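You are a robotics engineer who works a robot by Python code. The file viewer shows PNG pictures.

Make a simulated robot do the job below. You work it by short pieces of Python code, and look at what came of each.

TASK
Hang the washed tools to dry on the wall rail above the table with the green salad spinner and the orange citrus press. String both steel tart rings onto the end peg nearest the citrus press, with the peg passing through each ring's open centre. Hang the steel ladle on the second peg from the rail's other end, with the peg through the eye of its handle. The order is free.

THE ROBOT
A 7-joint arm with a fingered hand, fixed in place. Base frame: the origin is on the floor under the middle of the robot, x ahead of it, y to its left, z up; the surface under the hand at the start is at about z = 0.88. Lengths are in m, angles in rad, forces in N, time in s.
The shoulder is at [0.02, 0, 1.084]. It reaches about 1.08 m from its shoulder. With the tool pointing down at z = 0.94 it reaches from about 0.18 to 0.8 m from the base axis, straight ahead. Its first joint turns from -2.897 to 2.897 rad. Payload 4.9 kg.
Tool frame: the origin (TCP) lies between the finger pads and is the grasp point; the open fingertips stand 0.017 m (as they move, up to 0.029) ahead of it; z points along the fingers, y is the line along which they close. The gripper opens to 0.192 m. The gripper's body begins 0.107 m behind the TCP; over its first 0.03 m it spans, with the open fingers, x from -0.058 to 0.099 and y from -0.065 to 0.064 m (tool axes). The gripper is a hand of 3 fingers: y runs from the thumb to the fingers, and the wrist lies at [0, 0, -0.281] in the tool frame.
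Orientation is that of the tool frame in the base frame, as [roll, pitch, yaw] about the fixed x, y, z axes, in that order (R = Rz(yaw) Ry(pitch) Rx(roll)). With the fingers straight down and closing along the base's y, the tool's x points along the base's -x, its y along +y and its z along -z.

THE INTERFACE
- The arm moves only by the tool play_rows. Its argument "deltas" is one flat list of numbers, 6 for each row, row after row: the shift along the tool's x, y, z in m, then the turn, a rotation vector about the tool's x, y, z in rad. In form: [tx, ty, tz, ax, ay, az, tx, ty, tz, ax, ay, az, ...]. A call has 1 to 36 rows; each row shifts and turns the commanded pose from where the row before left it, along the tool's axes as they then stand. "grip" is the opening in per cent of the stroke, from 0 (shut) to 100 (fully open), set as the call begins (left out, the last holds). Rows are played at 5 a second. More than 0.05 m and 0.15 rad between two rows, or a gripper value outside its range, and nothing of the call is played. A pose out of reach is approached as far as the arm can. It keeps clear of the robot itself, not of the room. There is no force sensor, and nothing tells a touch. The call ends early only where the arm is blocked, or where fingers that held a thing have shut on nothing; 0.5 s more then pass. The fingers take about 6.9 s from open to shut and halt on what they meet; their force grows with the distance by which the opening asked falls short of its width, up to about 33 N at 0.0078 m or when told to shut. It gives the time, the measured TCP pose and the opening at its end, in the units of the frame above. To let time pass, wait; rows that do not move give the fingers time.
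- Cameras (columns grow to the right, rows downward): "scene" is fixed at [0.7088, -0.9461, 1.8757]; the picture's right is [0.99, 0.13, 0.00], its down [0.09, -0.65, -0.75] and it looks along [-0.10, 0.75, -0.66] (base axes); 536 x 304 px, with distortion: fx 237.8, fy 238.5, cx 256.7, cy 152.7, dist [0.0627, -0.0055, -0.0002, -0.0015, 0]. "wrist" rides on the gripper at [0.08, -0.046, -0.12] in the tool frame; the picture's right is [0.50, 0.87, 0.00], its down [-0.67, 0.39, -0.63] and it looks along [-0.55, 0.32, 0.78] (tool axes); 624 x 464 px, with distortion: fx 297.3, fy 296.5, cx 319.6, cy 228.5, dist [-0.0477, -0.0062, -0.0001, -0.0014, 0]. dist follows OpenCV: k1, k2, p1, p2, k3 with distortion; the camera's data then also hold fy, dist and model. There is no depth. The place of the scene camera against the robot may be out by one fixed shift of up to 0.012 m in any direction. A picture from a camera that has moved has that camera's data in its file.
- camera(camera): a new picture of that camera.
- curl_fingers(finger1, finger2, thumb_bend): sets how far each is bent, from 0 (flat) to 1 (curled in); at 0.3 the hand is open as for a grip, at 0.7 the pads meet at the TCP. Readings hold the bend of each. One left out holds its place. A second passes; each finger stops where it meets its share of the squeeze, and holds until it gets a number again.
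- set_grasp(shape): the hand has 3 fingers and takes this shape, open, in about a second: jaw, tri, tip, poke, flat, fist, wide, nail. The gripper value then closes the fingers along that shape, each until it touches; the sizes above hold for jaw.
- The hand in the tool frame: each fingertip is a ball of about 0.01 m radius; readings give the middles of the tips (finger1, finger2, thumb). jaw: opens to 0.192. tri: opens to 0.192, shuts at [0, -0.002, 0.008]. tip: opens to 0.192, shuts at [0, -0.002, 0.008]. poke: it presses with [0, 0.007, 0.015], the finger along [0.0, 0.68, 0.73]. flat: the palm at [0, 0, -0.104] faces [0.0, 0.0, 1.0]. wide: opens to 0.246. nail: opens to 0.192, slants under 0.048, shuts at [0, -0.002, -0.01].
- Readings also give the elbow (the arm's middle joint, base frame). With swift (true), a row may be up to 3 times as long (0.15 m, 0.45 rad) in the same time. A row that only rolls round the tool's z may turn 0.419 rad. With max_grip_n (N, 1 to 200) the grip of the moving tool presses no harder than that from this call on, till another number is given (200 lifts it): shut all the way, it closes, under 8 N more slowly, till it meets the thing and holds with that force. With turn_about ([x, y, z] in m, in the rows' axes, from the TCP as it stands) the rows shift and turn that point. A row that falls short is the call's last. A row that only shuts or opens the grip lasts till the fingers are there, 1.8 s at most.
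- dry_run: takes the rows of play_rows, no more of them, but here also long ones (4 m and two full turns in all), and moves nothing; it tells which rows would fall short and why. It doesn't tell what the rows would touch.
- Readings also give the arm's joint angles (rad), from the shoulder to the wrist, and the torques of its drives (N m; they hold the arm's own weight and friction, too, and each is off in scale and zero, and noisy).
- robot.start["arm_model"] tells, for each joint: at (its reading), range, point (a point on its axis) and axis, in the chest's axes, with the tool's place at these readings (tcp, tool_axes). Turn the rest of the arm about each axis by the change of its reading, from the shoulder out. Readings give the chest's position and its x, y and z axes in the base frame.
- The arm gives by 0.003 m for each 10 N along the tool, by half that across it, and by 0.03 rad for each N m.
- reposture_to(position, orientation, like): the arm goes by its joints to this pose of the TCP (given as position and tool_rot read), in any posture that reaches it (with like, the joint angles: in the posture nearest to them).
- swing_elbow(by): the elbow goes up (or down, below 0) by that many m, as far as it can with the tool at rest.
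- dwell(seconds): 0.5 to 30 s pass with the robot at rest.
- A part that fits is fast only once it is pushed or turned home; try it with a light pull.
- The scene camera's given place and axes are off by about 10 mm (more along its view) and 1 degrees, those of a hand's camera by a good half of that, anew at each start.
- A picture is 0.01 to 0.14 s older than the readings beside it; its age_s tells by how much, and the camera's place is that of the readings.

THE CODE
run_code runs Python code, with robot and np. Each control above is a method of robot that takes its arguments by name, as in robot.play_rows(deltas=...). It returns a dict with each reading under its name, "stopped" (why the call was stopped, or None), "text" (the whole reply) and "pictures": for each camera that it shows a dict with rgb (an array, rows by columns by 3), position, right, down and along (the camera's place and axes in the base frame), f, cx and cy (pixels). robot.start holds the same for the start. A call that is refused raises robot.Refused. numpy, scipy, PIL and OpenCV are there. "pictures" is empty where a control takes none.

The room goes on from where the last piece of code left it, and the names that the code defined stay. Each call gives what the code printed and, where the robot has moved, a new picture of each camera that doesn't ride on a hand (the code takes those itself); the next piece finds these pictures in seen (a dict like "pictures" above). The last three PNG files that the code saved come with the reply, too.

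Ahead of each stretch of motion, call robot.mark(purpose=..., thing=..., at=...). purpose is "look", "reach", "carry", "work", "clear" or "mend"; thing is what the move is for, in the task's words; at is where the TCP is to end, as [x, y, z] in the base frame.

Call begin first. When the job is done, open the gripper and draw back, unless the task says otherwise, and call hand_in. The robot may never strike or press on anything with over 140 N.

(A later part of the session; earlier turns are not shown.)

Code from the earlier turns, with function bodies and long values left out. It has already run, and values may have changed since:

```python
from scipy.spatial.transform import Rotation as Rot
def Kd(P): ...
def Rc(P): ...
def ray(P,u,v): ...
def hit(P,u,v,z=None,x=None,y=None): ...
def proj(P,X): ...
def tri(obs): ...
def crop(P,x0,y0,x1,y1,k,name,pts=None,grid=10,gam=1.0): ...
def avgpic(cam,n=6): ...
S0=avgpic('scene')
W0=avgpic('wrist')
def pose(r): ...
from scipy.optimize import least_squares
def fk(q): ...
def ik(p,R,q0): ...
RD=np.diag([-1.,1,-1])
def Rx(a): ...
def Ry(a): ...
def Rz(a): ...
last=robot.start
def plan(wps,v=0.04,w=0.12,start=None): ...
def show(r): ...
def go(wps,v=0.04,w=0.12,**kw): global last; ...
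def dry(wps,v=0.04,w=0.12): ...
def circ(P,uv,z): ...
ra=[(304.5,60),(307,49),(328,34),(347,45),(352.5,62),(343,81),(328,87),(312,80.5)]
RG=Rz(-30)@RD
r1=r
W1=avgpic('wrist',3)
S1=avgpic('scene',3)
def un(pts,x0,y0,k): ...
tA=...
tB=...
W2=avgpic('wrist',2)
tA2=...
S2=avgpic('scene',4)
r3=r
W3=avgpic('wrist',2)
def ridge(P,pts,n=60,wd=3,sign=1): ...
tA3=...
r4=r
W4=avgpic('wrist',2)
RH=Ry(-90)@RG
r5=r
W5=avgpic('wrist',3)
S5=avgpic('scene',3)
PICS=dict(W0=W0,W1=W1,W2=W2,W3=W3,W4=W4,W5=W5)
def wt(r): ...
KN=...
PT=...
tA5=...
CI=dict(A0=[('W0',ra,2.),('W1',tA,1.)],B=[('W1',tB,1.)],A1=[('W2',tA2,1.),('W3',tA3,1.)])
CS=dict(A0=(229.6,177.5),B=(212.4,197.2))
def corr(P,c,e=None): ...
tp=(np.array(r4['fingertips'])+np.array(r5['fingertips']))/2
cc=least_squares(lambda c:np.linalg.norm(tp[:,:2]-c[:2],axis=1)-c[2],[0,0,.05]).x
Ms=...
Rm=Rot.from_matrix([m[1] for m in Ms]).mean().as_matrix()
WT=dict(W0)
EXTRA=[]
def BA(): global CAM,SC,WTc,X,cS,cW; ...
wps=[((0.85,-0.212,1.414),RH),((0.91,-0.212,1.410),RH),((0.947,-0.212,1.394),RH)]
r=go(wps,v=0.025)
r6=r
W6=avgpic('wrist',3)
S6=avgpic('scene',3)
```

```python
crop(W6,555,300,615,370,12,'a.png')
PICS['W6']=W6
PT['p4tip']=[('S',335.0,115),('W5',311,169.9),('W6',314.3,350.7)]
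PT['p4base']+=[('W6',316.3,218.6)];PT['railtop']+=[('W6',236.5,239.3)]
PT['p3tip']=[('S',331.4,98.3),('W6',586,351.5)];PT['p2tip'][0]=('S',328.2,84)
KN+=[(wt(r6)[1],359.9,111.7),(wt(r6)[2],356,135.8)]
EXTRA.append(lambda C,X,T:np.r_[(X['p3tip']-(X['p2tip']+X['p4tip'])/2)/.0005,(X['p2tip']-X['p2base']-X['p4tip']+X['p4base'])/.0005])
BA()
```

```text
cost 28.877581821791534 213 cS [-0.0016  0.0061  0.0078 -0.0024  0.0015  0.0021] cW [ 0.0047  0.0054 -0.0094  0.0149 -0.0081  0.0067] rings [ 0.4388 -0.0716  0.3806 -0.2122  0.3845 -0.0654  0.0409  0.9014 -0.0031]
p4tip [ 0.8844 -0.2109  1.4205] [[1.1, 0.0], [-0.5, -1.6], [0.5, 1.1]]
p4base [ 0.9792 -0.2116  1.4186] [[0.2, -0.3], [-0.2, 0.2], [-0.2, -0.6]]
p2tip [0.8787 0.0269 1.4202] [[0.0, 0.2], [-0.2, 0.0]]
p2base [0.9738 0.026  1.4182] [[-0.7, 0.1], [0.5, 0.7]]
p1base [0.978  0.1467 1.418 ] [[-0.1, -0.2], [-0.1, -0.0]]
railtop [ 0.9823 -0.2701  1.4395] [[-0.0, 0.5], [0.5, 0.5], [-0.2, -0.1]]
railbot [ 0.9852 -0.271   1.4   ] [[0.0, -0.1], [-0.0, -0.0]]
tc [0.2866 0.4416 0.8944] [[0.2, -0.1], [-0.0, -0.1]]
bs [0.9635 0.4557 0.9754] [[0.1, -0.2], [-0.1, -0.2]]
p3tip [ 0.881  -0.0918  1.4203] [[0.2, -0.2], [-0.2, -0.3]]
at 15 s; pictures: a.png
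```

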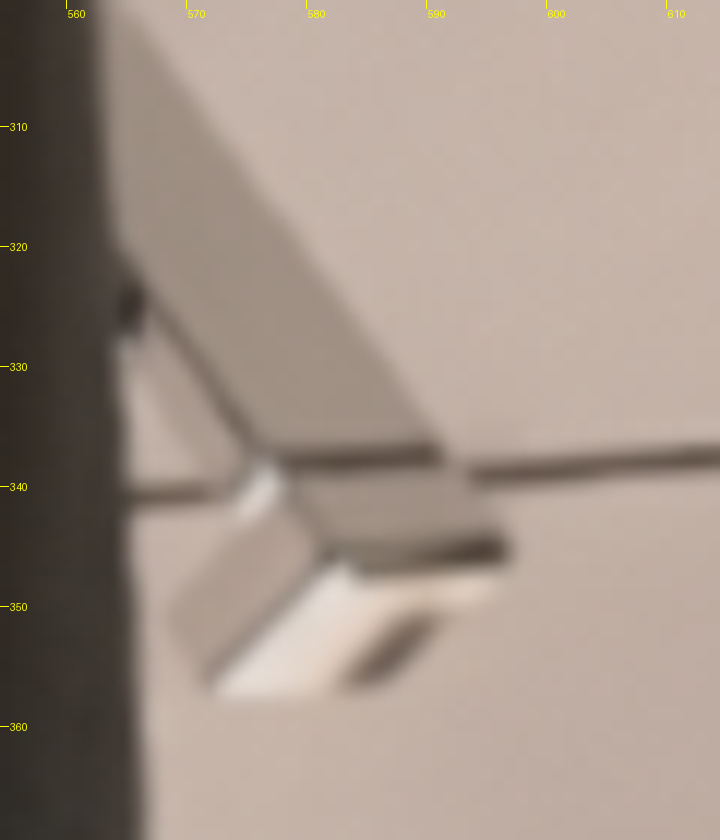

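```python
PT['p4tip']=[('S',335.0,115),('W5',311,169.9)];PT['p3tip']=[('S',331.4,98.3),('W6',584.1,351.6)]
PT['p4low']=[('W5',311,165.3),('W6',314.3,354.8)]
EXTRA.append(lambda C,X,T:np.r_[(X['p4low']-X['p4tip'])[:2]/.0003,(proj(C['W6'],X['p4low']+X['p3tip']-X['p4tip'])[0]-[589.8,345.8])/.7])
BA()
x_=X['p3tip'][0]
print([hit(CAM['W6'],u,v,x=x_) for u,v in((582.5,346),(597.3,345.5),(571.8,357.4),(585.5,357))])
y_=hit(CAM['W6'],582.5,346,x=x_)[1];print([hit(CAM['W6'],u,v,y=y_) for u,v in((577,338),(568.3,351),(572,342.5),(566.5,323),(565,329))])
```

```text
cost 20.781024837772453 219 cS [-0.006   0.006   0.0062 -0.0025  0.0055  0.0029] cW [ 0.0043  0.005  -0.0096  0.0133 -0.0056  0.0065] rings [ 0.439  -0.0713  0.3809 -0.212   0.3843 -0.0655  0.0409  0.9013 -0.003 ]
p4tip [ 0.881  -0.2108  1.421 ] [[0.1, -0.1], [-0.3, -0.1]]
p4base [ 0.9786 -0.2112  1.4184] [[-0.1, -0.2], [0.2, -0.1], [-0.2, -0.1]]
p2tip [0.8806 0.0285 1.4206] [[0.3, 0.1], [-0.2, 0.2]]
p2base [0.9782 0.0281 1.4181] [[0.0, 0.1], [0.1, 0.0]]
p1base [0.9797 0.1485 1.418 ] [[-0.1, -0.2], [-0.0, -0.0]]
railtop [ 0.9827 -0.2699  1.4397] [[0.1, 0.5], [0.7, 0.3], [-0.3, -0.0]]
railbot [ 0.9853 -0.2711  1.4003] [[0.0, -0.1], [-0.1, -0.1]]
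tc [0.2852 0.4494 0.8881] [[0.0, -0.0], [-0.0, -0.0]]
bs [0.9674 0.4612 0.9729] [[0.1, -0.3], [-0.1, -0.2]]
p3tip [ 0.881  -0.0914  1.4208] [[0.2, -0.2], [0.2, -0.1]]
p4low [ 0.881  -0.2108  1.4165] [[-0.4, -0.2], [0.2, -0.0]]
[array([ 0.881 , -0.0953,  1.4158]), array([ 0.881 , -0.0877,  1.4163]), array([ 0.881 , -0.0949,  1.4254]), array([ 0.881 , -0.0876,  1.4259])]
[array([ 0.885 , -0.0953,  1.4159]), array([ 0.8838, -0.0953,  1.4247]), array([ 0.8852, -0.0953,  1.4199]), array([ 0.8929, -0.0953,  1.4159]), array([ 0.8916, -0.0953,  1.4188])]
at 15 s; pictures: none, as the robot has not moved
```

```python
robot.mark(purpose='carry',thing='first steel tart ring',at=[0.947,-0.2128,1.3842])
r=go([((0.947,-0.2128,1.3842),RH)],v=0.006)
robot.mark(purpose='clear',thing='first steel tart ring',at=[0.83,-0.2128,1.388])
r=go([((0.947,-0.2128,1.3842),RH)],grip=58)
r7=r;W7=avgpic('wrist',3);S7=avgpic('scene',3)
crop(W7,0,0,624,464,2,'a.png',grid=50)
crop(S7,300,80,390,150,10,'b.png')
```

```text
t 16.3 stop None p [ 0.9475 -0.2132  1.3852] err [ 0.0005 -0.0004  0.001 ] [ 0.0032  0.0016 -0.0036] open 0.0783 
 tips [[0.0442, 0.026, 0.0071], [-0.0394, 0.0221, 0.0068], [0.0001, -0.0479, 0.0071]] bend [0.53, 0.56, 0.54] 
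 q [0.265, 0.644, 0.113, 0.646, 1.014, 0.312, -2.035] tq [1.38, -30.09, -24.2, -15.9, -0.06, -0.8, 0.06]
t 17.6 stop None p [ 0.9474 -0.2133  1.3854] err [ 0.0004 -0.0005  0.0012] [ 0.0032  0.0016 -0.0026] open 0.1117 
 tips [[0.0564, 0.0329, 0.0083], [-0.0567, 0.0328, 0.0071], [-0.0003, -0.0654, 0.0081]] bend [0.46, 0.47, 0.47] 
 q [0.265, 0.644, 0.113, 0.646, 1.012, 0.312, -2.033] tq [1.05, -29.86, -23.82, -15.39, -0.15, -0.78, 0.08]
at 18 s; pictures: scene, a.png, b.png
```

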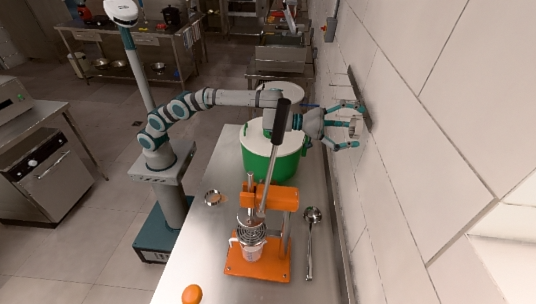

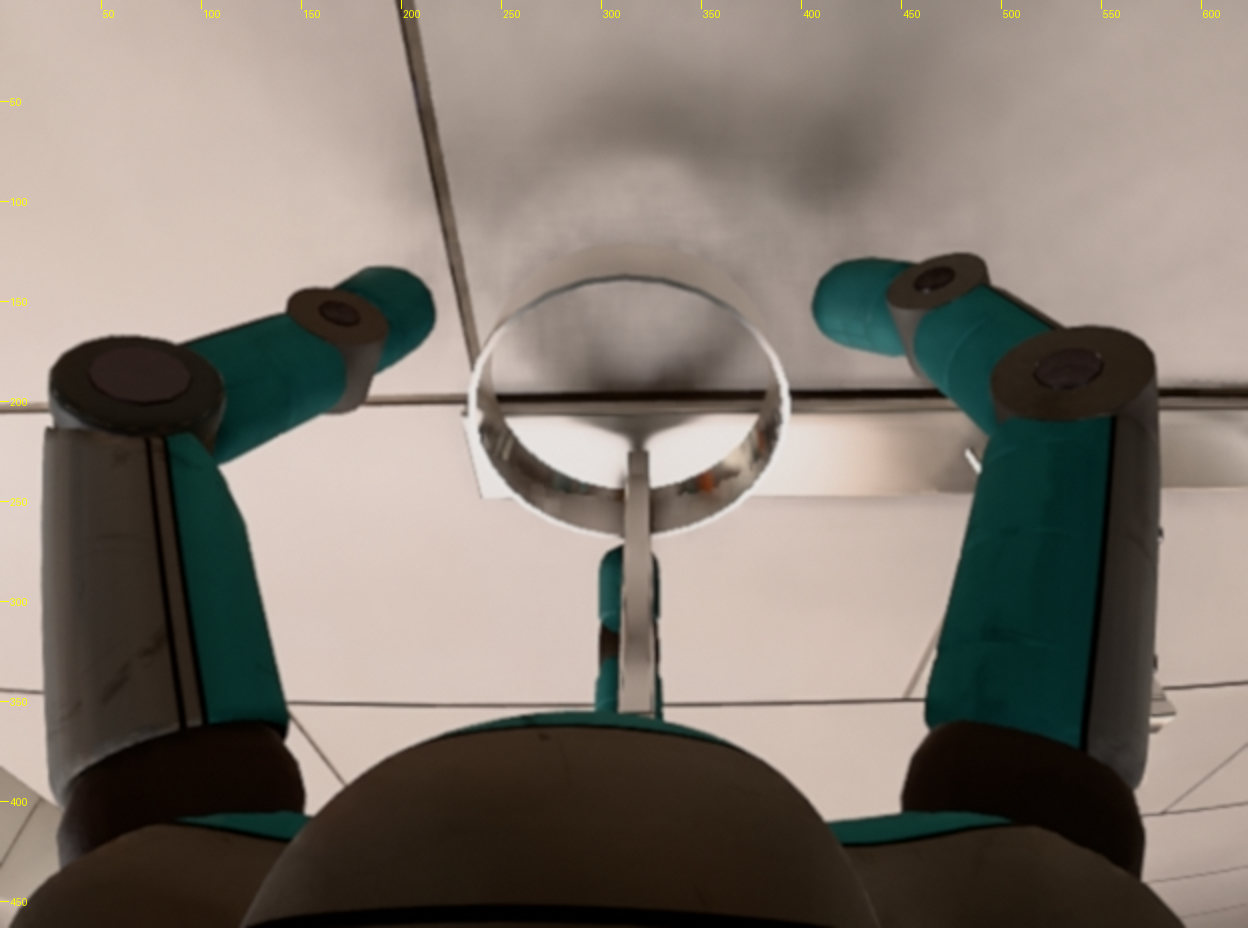

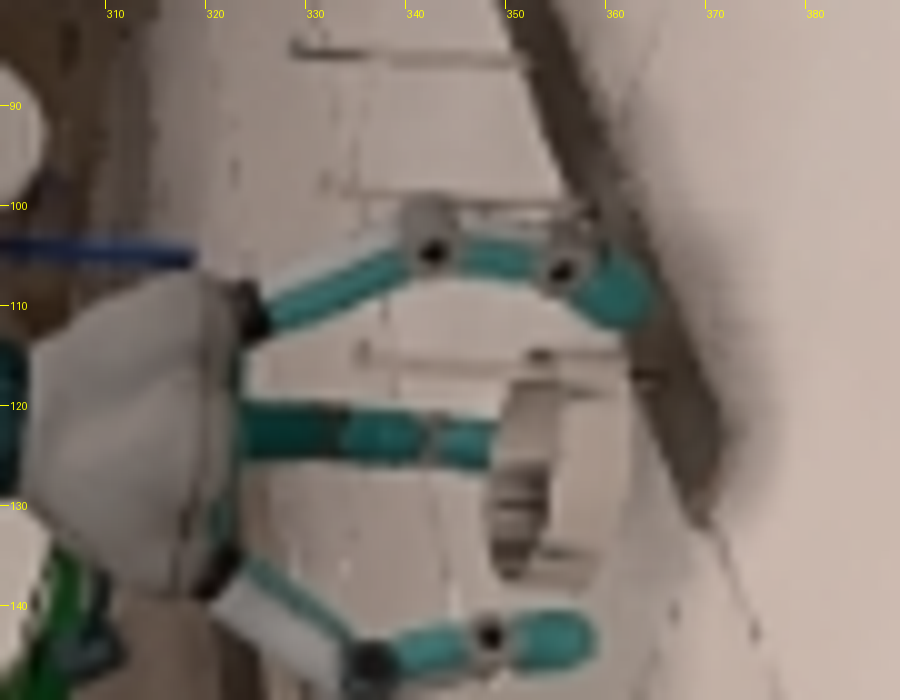

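```python
def camat(p,R):
    Q=dict(WTc);M=R@Rc(WTc);Q.update(position=np.array(p)+R@WTc['position'],right=M[:,0],down=M[:,1],along=M[:,2]);return Q
L=np.array([hit(SC,312,214.5,z=.92),hit(SC,310,228,z=.885),hit(SC,309.5,255,z=.885),hit(SC,309,278,z=.885)]);print(L)
print(tri([(SC,312,214.5),(CAM['W0'],150,208)]))
print([hit(CAM['W0'],u,v,x=.868) for u,v in ((150,191.5),(116,176),(50,151.5),(30,143))])
print('press',hit(SC,282,258,z=.9),hit(SC,290,237,z=.9),hit(SC,289,280,z=.9),[hit(SC,u,v,y=-.54) for u,v in((284,100),(260.5,214))],hit(SC,297,188,y=-.46),hit(SC,297,210,y=-.52))
for p,pt,yw in (((.64,-.21,1.15),15,-50),((.66,-.21,1.15),25,-50),((.68,-.21,1.15),25,-60),((.68,-.21,1.15),40,-45),((.70,-.22,1.15),50,-35),((.70,-.22,1.2),50,-30)):
    print(p,pt,yw,proj(camat(p,Ry(-pt)@Rz(yw)@RD),L).round().tolist())
```

```text
[[ 0.8759 -0.2713  0.92  ]
 [ 0.8697 -0.3204  0.885 ]
 [ 0.862  -0.4463  0.885 ]
 [ 0.856  -0.5367  0.885 ]]
(array([ 0.8759, -0.2742,  0.9256]), [array([ 0.2, -0.2]), array([-0.1, -0.6])])
[array([ 0.868 , -0.2934,  0.8844]), array([ 0.868 , -0.3716,  0.8796]), array([ 0.868 , -0.5073,  0.8886]), array([ 0.868 , -0.5495,  0.8882])]
press [ 0.7482 -0.4815  0.9   ] [ 0.7787 -0.3857  0.9   ] [ 0.7783 -0.5604  0.9   ] [array([ 0.7024, -0.54  ,  1.6456]), array([ 0.6624, -0.54  ,  1.2714])] [ 0.7642 -0.46    1.3094] [ 0.7672 -0.52    1.2824]
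(0.64, -0.21, 1.15) 15 -50 [[318.0, 203.0], [289.0, 195.0], [225.0, 213.0], [182.0, 224.0]]
(0.66, -0.21, 1.15) 25 -50 [[303.0, 163.0], [271.0, 154.0], [204.0, 175.0], [159.0, 190.0]]
(0.68, -0.21, 1.15) 25 -60 [[309.0, 157.0], [277.0, 154.0], [216.0, 186.0], [176.0, 207.0]]
(0.68, -0.21, 1.15) 40 -45 [[275.0, 100.0], [238.0, 86.0], [159.0, 108.0], [106.0, 124.0]]
(0.7, -0.22, 1.15) 50 -35 [[269.0, 38.0], [226.0, 13.0], [124.0, 25.0], [57.0, 35.0]]
(0.7, -0.22, 1.2) 50 -30 [[273.0, -5.0], [232.0, -33.0], [128.0, -31.0], [59.0, -26.0]]
at 18 s; pictures: none, as the robot has not moved
```

```python
Rv=Rz(-28)@Ry(-30)@RG
print(proj(camat((.67,-.22,1.17),Rv),L).round().tolist())
wps=[((0.85,-0.2128,1.3842),RH),((0.79,-0.213,1.35),Ry(-78)@RG),((.67,-.22,1.17),Rv)]
dry(wps)
robot.mark(purpose='reach',thing='second steel tart ring',at=[0.381,-0.212,0.8985])
r=go(wps)
r8=r;W8=avgpic('wrist',4);S8=avgpic('scene',3)
crop(W8,0,0,624,464,2,'a.png',grid=50)
crop(W8,205,100,375,190,8,'b.png')
```

```text
[[352.0, 120.0], [321.0, 111.0], [256.0, 133.0], [217.0, 147.0]]
15 every row is in reach
fingertips at the last pose, as now bent (base frame): [[0.675, -0.158, 1.147], [0.724, -0.248, 1.197], [0.623, -0.258, 1.147]]
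t 21.0 stop None p [ 0.6699 -0.2209  1.1712] err [-0.0001 -0.0009  0.0012] [ 0.0009 -0.0042  0.0011] open 0.1118 
 tips [[0.0564, 0.0329, 0.0083], [-0.0559, 0.0327, 0.0077], [-0.0003, -0.0654, 0.0081]] bend [0.47, 0.47, 0.47] 
 q [0.164, 0.166, 0.119, 1.438, -0.197, 0.925, -0.642] tq [0.9, -20.2, -19.09, -14.42, -1.41, -0.65, 0.07]
at 21 s; pictures: scene, a.png, b.png
```

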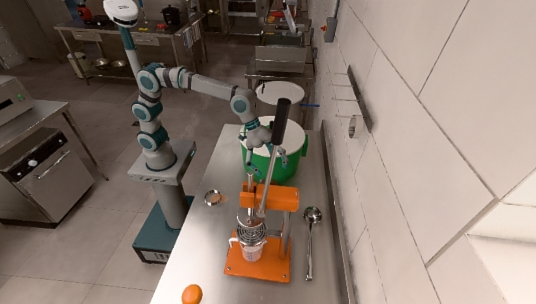

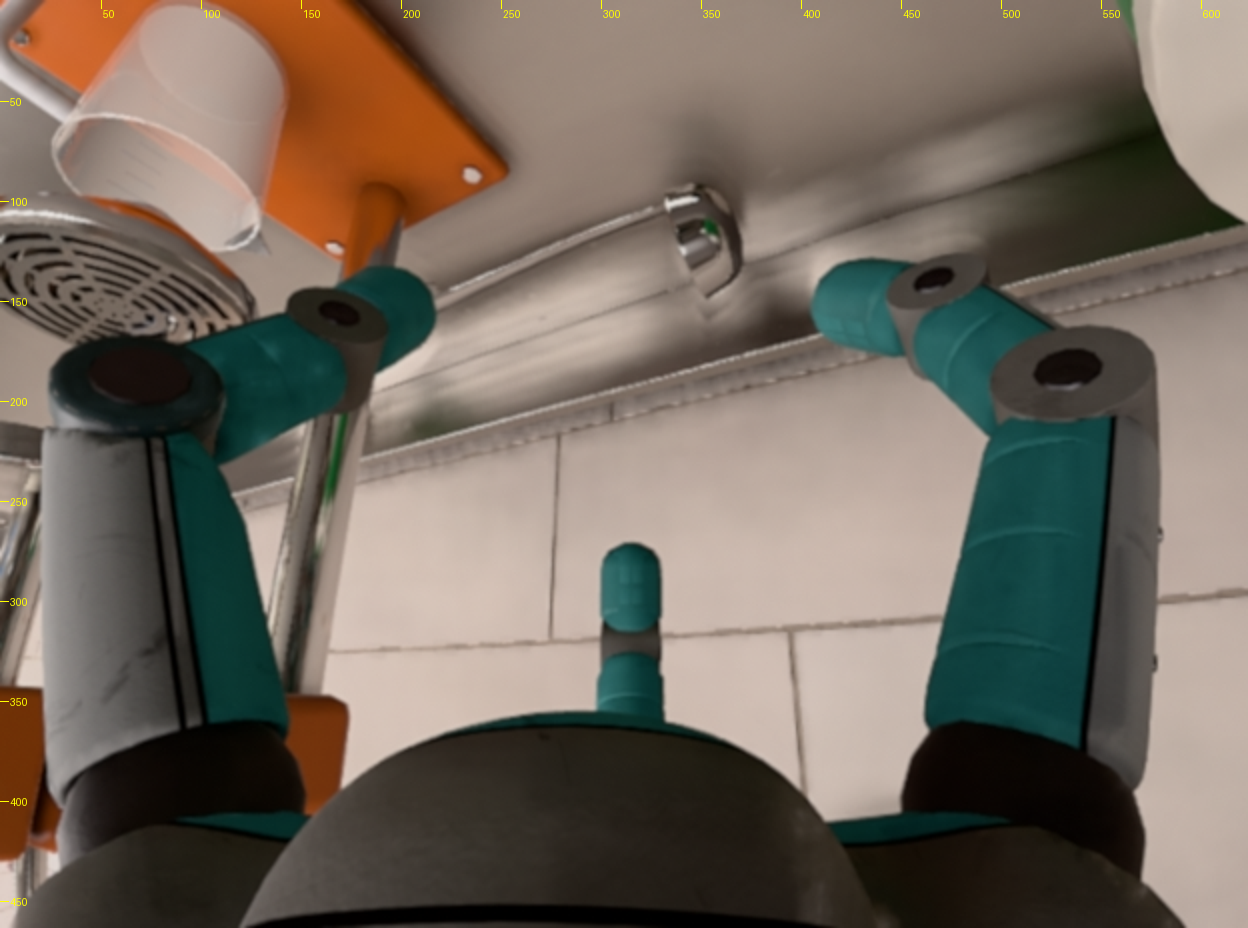

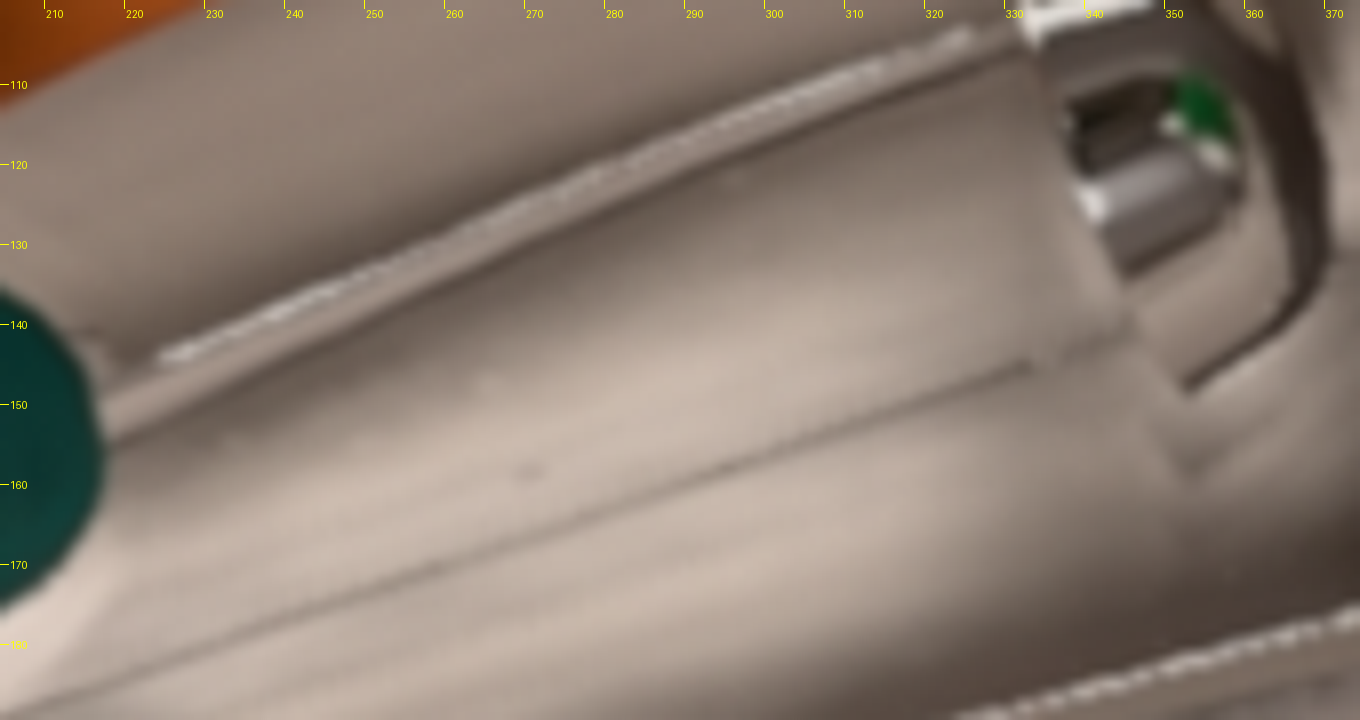

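```python
wps=[((0.43,-0.213,1.01),RG),((0.381,-0.212,0.932),RG)]
r=go(wps)
r9=r;W9=avgpic('wrist',2)
th=np.linspace(0,2*np.pi,24);ringpts=lambda c,z:np.c_[c[0]+.0409*np.cos(th),c[1]+.0409*np.sin(th),z+0*th]
crop(W9,0,0,624,464,2,'a.png',proj(corr(W9,cW),ringpts((.381,-.212),.9013)),grid=50)
```

```text
t 23.9 stop None p [ 0.3804 -0.2131  0.9322] err [-0.0006 -0.0011  0.0002] [-0.0025 -0.0032  0.004 ] open 0.1118 
 tips [[0.0564, 0.0329, 0.0083], [-0.0559, 0.0327, 0.0077], [-0.0003, -0.0654, 0.0081]] bend [0.47, 0.47, 0.47] 
 q [0.37, -0.133, 0.328, 2.014, -0.002, 0.927, -1.421] tq [0.88, -11.97, -16.03, -12.45, -1.08, 0.12, 0.13]
at 24 s; pictures: scene, a.png
```

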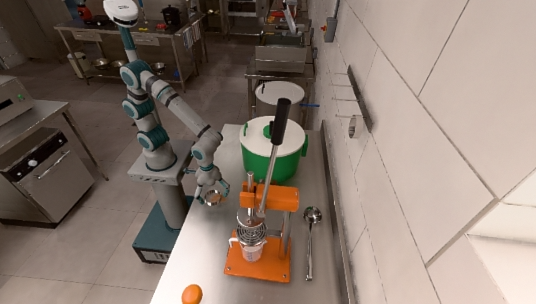

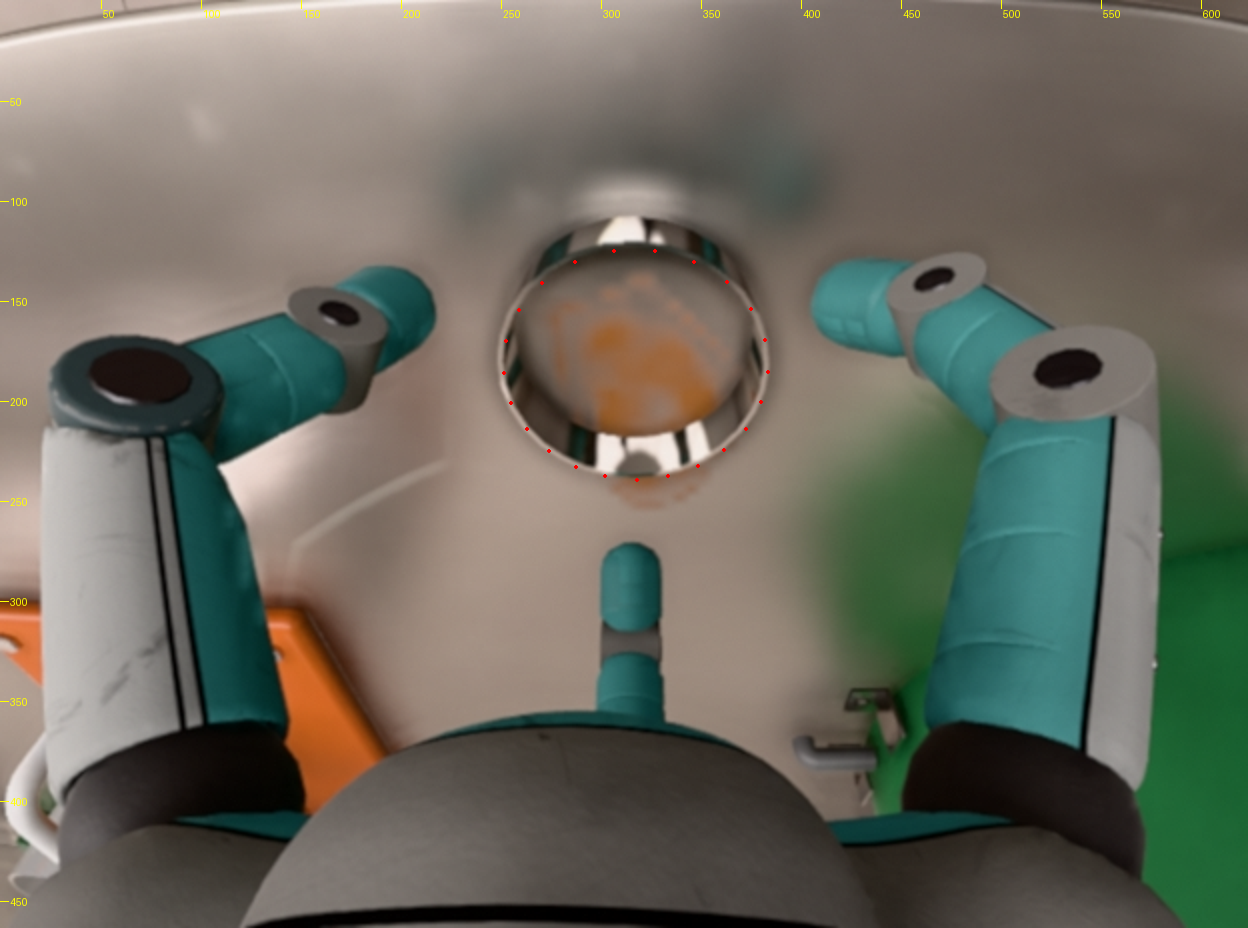

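```python
r=go([((0.3795,-0.2125,0.8985),RG)],v=0.02)
r=go([((0.3795,-0.2125,0.8985),RG)],grip=0,max_grip_n=15)
r10=r;W10=avgpic('wrist',2)
crop(W10,0,0,624,464,2,'a.png',grid=50)
tp2=np.array(r['fingertips']);cc2=least_squares(lambda c:np.linalg.norm(tp2[:,:2]-c[:2],axis=1)-c[2],[0,0,.05]).x;print(cc2,RH@np.r_[cc2[:2],0])
```

```text
t 25.2 stop None p [ 0.3806 -0.2132  0.8994] err [ 0.0011 -0.0007  0.0009] [-0.0025 -0.0032  0.004 ] open 0.1116 
 tips [[0.0564, 0.0329, 0.0083], [-0.0559, 0.0327, 0.0077], [-0.0003, -0.0654, 0.0081]] bend [0.47, 0.47, 0.47] 
 q [0.37, -0.096, 0.365, 2.019, 0.0, 0.85, -1.421] tq [0.64, -12.85, -15.67, -10.76, -0.85, 0.13, 0.13]
t 27.0 stop None p [ 0.3804 -0.213   0.8989] err [ 0.0009 -0.0005  0.0004] [-0.0015 -0.0014  0.004 ] open 0.0775 
 tips [[0.0435, 0.0251, 0.007], [-0.0415, 0.0237, 0.0067], [-0.0001, -0.046, 0.0064]] bend [0.53, 0.54, 0.54] 
 q [0.37, -0.096, 0.365, 2.021, 0.0, 0.85, -1.419] tq [1.0, -12.6, -16.16, -12.04, -0.97, 0.16, 0.16]
[0.0014 0.002  0.048 ] [-0.      0.0024 -0.0002]
at 27 s; pictures: scene, a.png
```

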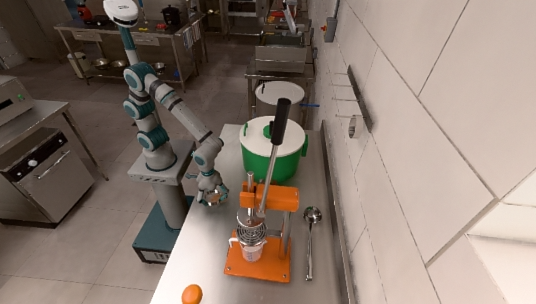

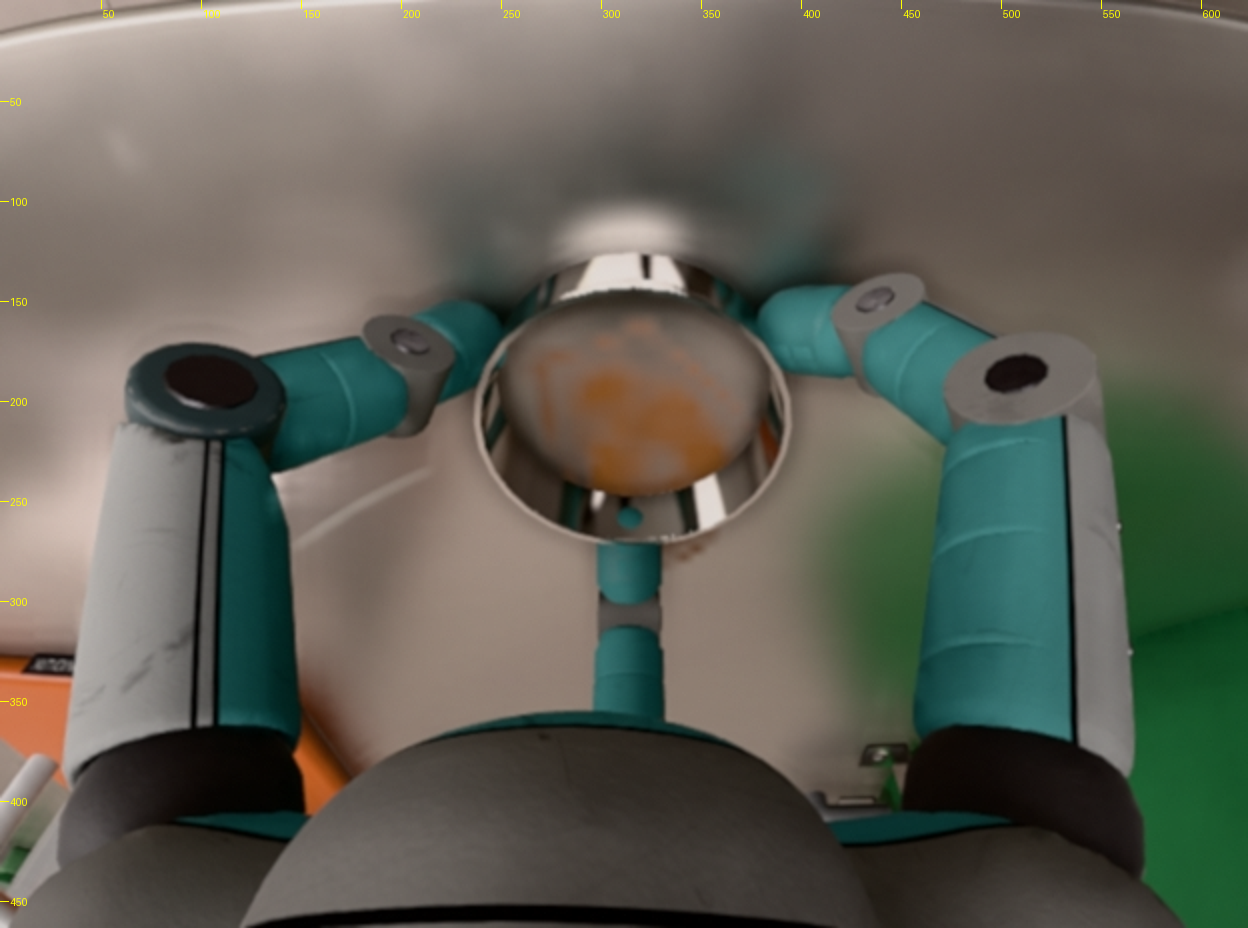

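```python
wps=[((0.384,-0.2125,0.98),RG),((0.52,-0.21,1.22),Ry(-40)@RG),((0.76,-0.213,1.405),Ry(-82)@RG),((0.845,-0.213,1.412),RH)]
dry(wps)
robot.mark(purpose='carry',thing='second steel tart ring',at=[0.916,-0.213,1.3815])
r=go(wps)
r11=r;W11=avgpic('wrist',3);S11=avgpic('scene',3)
crop(W11,0,0,624,464,2,'a.png',proj(corr(W11,cW),[X['p4tip'],X['p4base'],X['p3tip'],X['p2base']]),grid=50)
crop(S11,300,80,390,150,10,'b.png',proj(SC,wt(r)))
```

```text
21 every row is in reach
fingertips at the last pose, as now bent (base frame): [[0.852, -0.169, 1.387], [0.852, -0.213, 1.46], [0.852, -0.253, 1.39]]
t 31.7 stop None p [ 0.8452 -0.211   1.4127] err [0.0002 0.002  0.0007] [ 0.0012 -0.0009  0.0008] open 0.0773 
 tips [[0.0435, 0.0251, 0.007], [-0.0415, 0.0237, 0.0067], [-0.0001, -0.046, 0.0064]] bend [0.53, 0.54, 0.55] 
 q [0.346, 0.291, 0.127, 1.072, 1.356, 0.354, -2.386] tq [1.26, -23.69, -21.44, -15.28, 0.48, -0.17, 0.07]
at 32 s; pictures: scene, a.png, b.png
```

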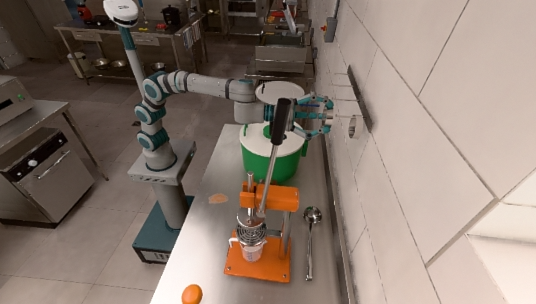

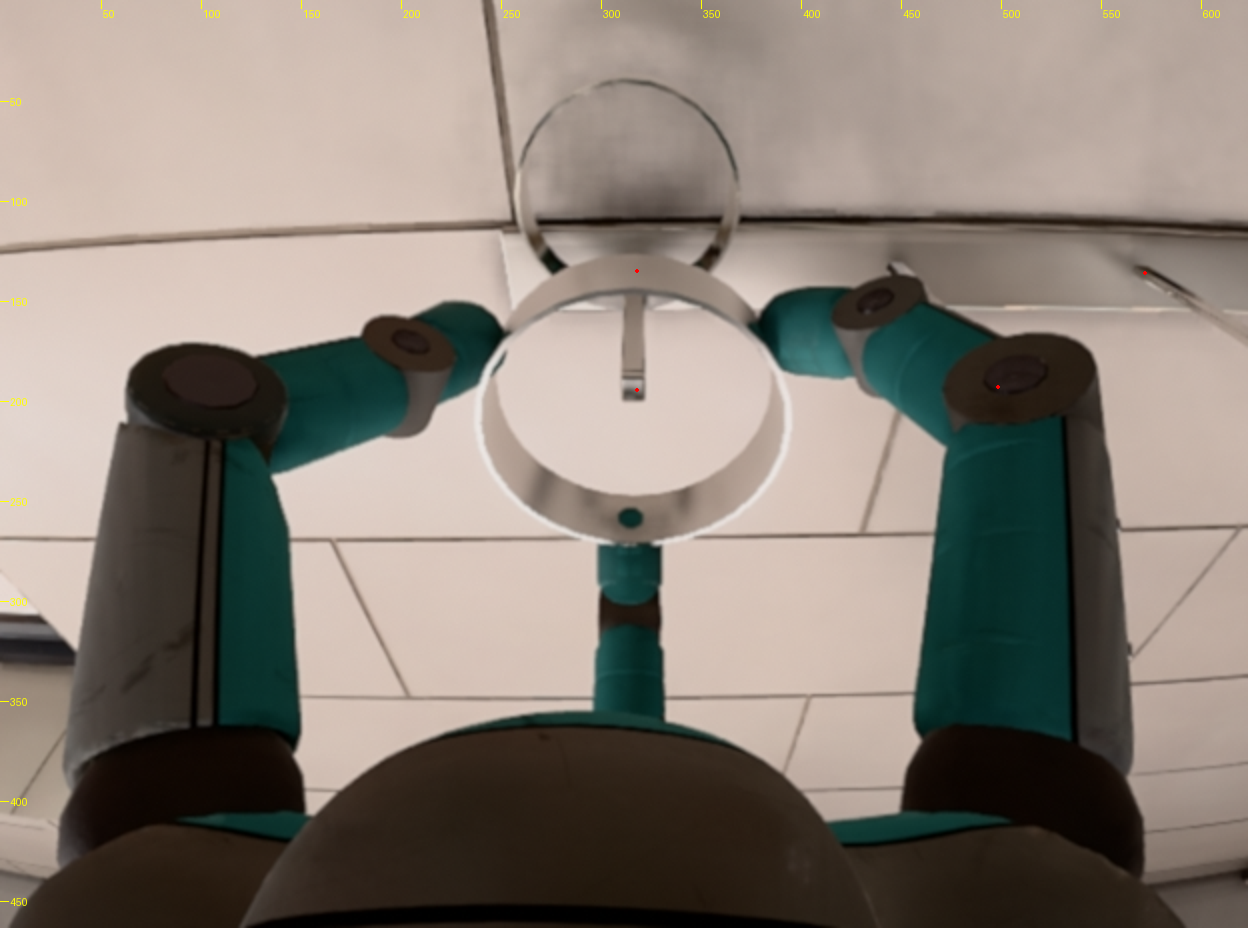

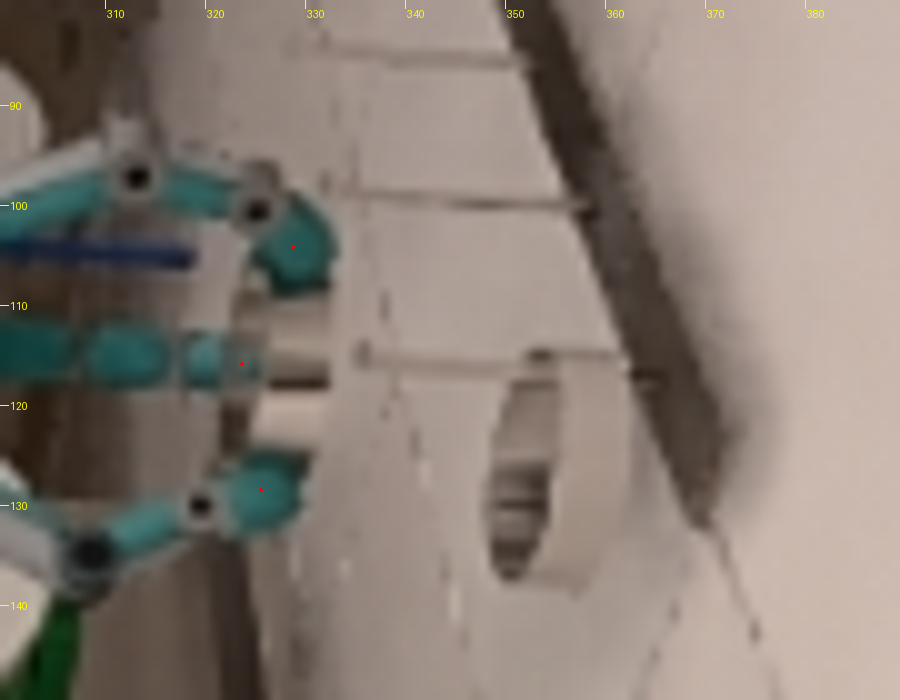

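```python
r=go([((0.905,-0.2138,1.408),RH),((0.916,-0.2140,1.392),RH),((0.916,-0.2140,1.381),RH)],v=0.018)
robot.mark(purpose='clear',thing='second steel tart ring',at=[0.83,-0.214,1.381])
r=go([((0.916,-0.214,1.381),RH)],grip=58)
r12=r;W12=avgpic('wrist',3);S12=avgpic('scene',3)
crop(W12,0,0,624,464,2,'a.png',grid=50)
crop(S12,300,80,390,150,10,'b.png')
Sall=np.mean([P['rgb'] for P in (S0,S1,S2,S5,S6,S7,S11,S12)],0)
crop(np.clip((Sall-50)*2.2,0,255),295,255,325,290,28,'c.png',grid=5)
```

```text
t 33.6 stop None p [ 0.9156 -0.213   1.382 ] err [-0.0004  0.001   0.001 ] [ 0.0042 -0.0009  0.0008] open 0.0773 
 tips [[0.0435, 0.0251, 0.007], [-0.0415, 0.0237, 0.0067], [-0.0001, -0.046, 0.0064]] bend [0.53, 0.54, 0.55] 
 q [0.302, 0.534, 0.086, 0.85, 1.257, 0.319, -2.286] tq [1.02, -27.87, -23.66, -16.17, 0.16, -0.32, 0.15]
t 34.8 stop None p [ 0.9154 -0.2129  1.3825] err [-0.0006  0.0011  0.0015] [ 0.0042 -0.0009  0.0028] open 0.1113 
 tips [[0.0571, 0.0327, 0.007], [-0.0561, 0.0332, 0.0078], [0.0002, -0.0645, 0.008]] bend [0.47, 0.47, 0.47] 
 q [0.302, 0.534, 0.084, 0.85, 1.255, 0.319, -2.283] tq [1.15, -27.99, -22.81, -15.7, 0.25, -0.41, 0.07]
at 35 s; pictures: scene, a.png, b.png, c.png
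```

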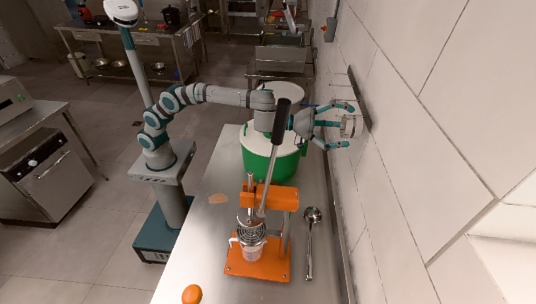

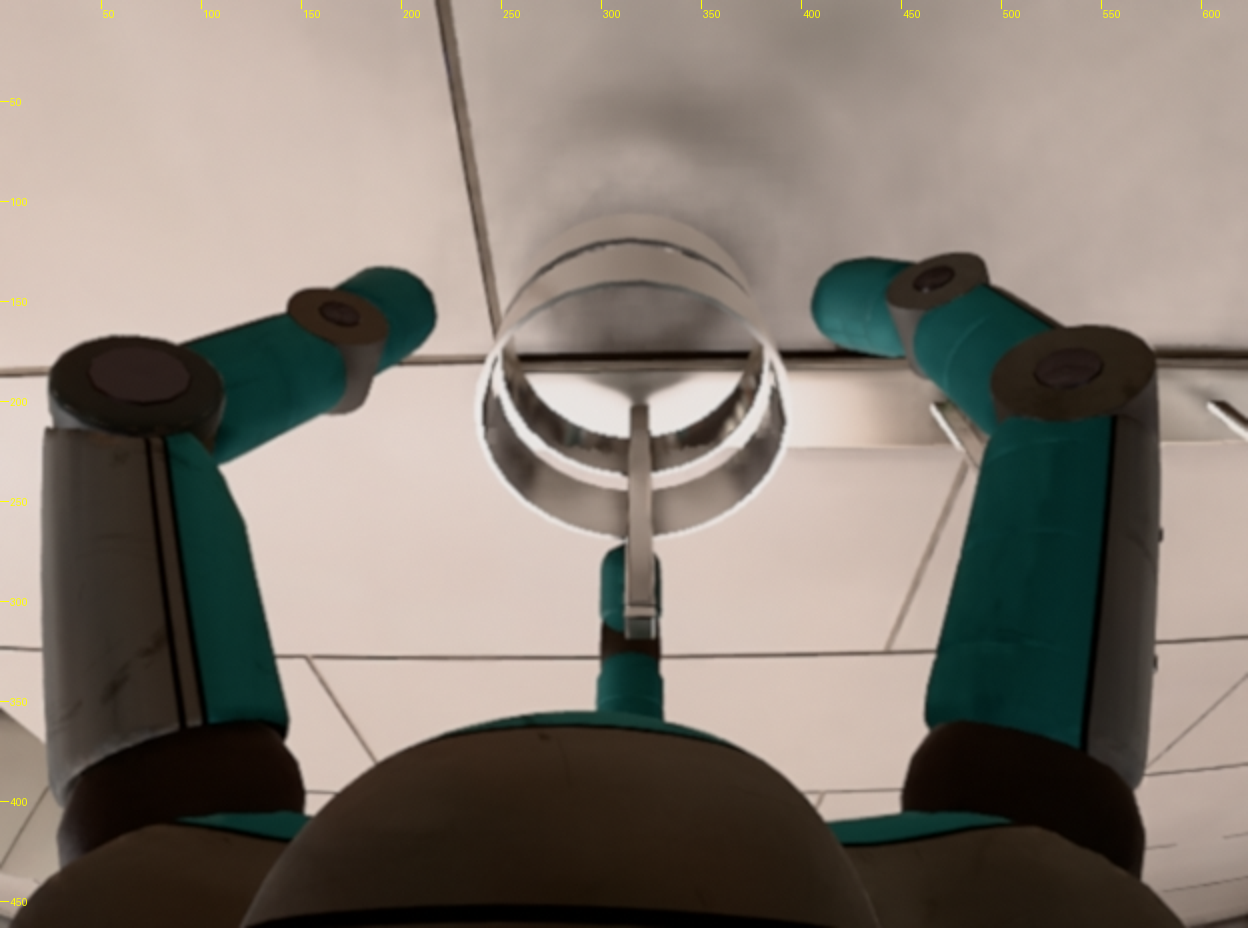

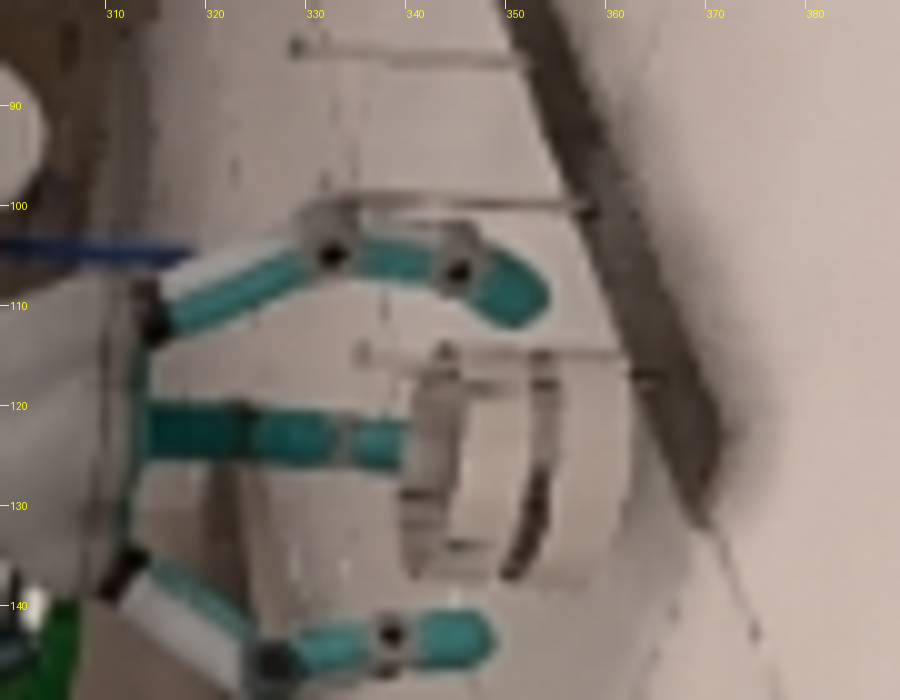

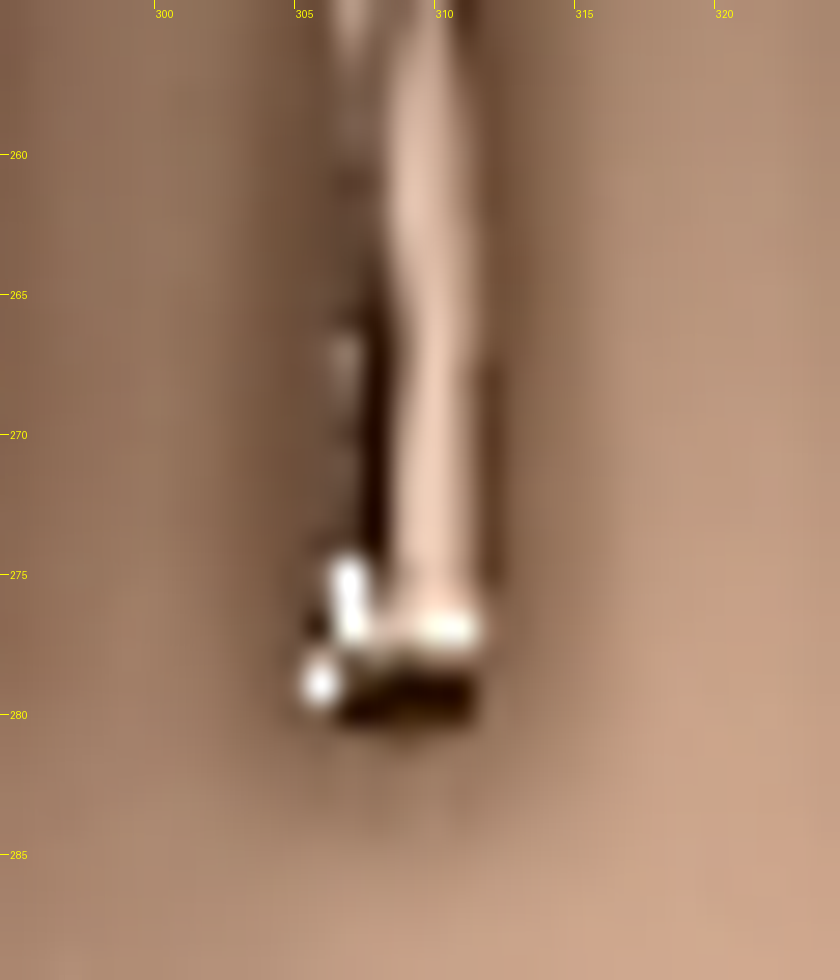

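```python
C8=corr(W8,cW)
print('bolt far',tri([(SC,284.2,275.6),(C8,167,123)]),'bolt near',tri([(SC,228.5,268),(C8,11,19)]))
print('plate corner',tri([(SC,290,237),(C8,254,87)]))
print('col',tri([(SC,282,256.5),(C8,191,100)]))
print('body',[hit(C8,173,352,x=x) for x in(.765,.775)],[hit(C8,172,400,x=x) for x in(.765,.775)])
print('funnel',tri([(SC,251,232),(C8,55,148)]))
print('ram',tri([(SC,250,172),(C8,-40,520)])[0],[hit(SC,u,v,z=1.31) for u,v in ((243,182),(256,182),(240,193),(297,188),(258,186))])
def hitplane(P,u,v,p0,n):
    o,r=ray(P,u,v);return o+r*((p0-o)@n)/(r@n)
h0=hit(SC,310,226,z=.888);h1=hit(SC,309,277,z=.893);a_=(h1-h0);a_[2]=0;a_/=np.linalg.norm(a_);nb=np.cross(a_,[0,0,1]);print(h0,h1,a_,nb)
for lo,hi in (((325,102),(327,106.5)),((305,109),(307,114)),((280,119),(282,124.5)),((255,130),(257.5,136)),((225,142.5),(228,150))):
    print(hitplane(C8,*lo,h0,nb),hitplane(C8,*hi,h0,nb))
for uv in ((353,149),(333,97),(370,125),(347,92),(366,139)):print(uv,hitplane(C8,*uv,h0,nb))
crop(W8,300,75,390,165,11,'a.png');crop(np.clip((Sall-40)*1.8,0,255),292,200,330,262,16,'b.png',grid=5)
q=np.array(last['joint angles'])
for p,R in (((.80,-.33,1.03),Ry(-30)@Rz(-100)@RD),((.81,-.33,1.03),Ry(-27)@Rx(-12)@Rz(-115)@RD),((.82,-.33,1.03),Ry(-25)@Rx(-15)@Rz(-120)@RD)):
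    qq,e=ik(np.array(p),R,np.array([.3,.7,.1,.8,0,.9,0]));print(qq,e,fk(qq)[2][5],camat(p,R)['position'],proj(camat(p,R),np.r_[L,[[.855,-.57,.885]]]).round().tolist())
```

```text
bolt far (array([ 0.7596, -0.5473,  0.8999]), [array([-0.,  0.]), array([0., 0.])]) bolt near (array([ 0.5425, -0.5477,  0.9013]), [array([0.3, 0. ]), array([-1.1, -0.5])])
plate corner (array([ 0.779 , -0.3811,  0.8915]), [array([-0.1,  0. ]), array([0.3, 0.2])])
col (array([ 0.7474, -0.4746,  0.8976]), [array([-0.2,  0.1]), array([0.5, 0.3])])
body [array([ 0.765 , -0.4481,  1.2458]), array([ 0.775 , -0.4615,  1.2462])] [array([ 0.765 , -0.4395,  1.2918]), array([ 0.775 , -0.4525,  1.2942])]
funnel (array([ 0.6209, -0.4794,  1.0628]), [array([-0.4,  0. ]), array([1.9, 0.7])])
ram [ 0.6035 -0.5135  1.4176] [array([ 0.5975, -0.4581,  1.31  ]), array([ 0.6376, -0.4529,  1.31  ]), array([ 0.5961, -0.5019,  1.31  ]), array([ 0.7642, -0.4605,  1.31  ]), array([ 0.6458, -0.4682,  1.31  ])]
[ 0.8696 -0.312   0.888 ] [ 0.8549 -0.5364  0.893 ] [-0.0653 -0.9979  0.    ] [-0.9979  0.0653  0.    ]
[ 0.8695 -0.3128  0.8742] [ 0.8698 -0.3095  0.885 ]
[ 0.8672 -0.3489  0.8744] [ 0.8674 -0.3451  0.8866]
[ 0.864  -0.3968  0.8773] [ 0.8643 -0.3922  0.8909]
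[ 0.8607 -0.4482  0.8824] [ 0.8611 -0.4414  0.8979]
[ 0.8563 -0.5153  0.8871] [ 0.8569 -0.5054  0.9071]
(353, 149) [ 0.8723 -0.2713  0.979 ]
(333, 97) [ 0.8705 -0.2988  0.8695]
(370, 125) [ 0.8741 -0.2439  0.9458]
(347, 92) [ 0.872  -0.2751  0.8691]
(366, 139) [ 0.8736 -0.2514  0.9681]
[ 0.3838  0.7886  0.1153  0.7685  0.2258  0.9896 -0.2873] 1.147329925335866e-05 [ 0.6594 -0.33    1.2735] [ 0.7102 -0.2397  1.1289] [[352.0, 66.0], [307.0, 105.0], [268.0, 209.0], [249.0, 261.0], [243.0, 277.0]]
[ 0.2928  0.7641  0.1421  0.8193 -0.09    0.9102  0.2308] 6.880260703532603e-06 [ 0.6851 -0.2716  1.2751] [ 0.7574 -0.2103  1.1245] [[337.0, 22.0], [305.0, 74.0], [294.0, 184.0], [290.0, 234.0], [289.0, 248.0]]
[ 0.2671  0.8363  0.1144  0.7456 -0.1733  0.9668  0.3786] 1.2021037976195528e-05 [ 0.7052 -0.2572  1.2762] [ 0.7809 -0.2049  1.1239] [[319.0, 12.0], [295.0, 67.0], [297.0, 179.0], [297.0, 228.0], [298.0, 241.0]]
at 35 s; pictures: a.png, b.png
```

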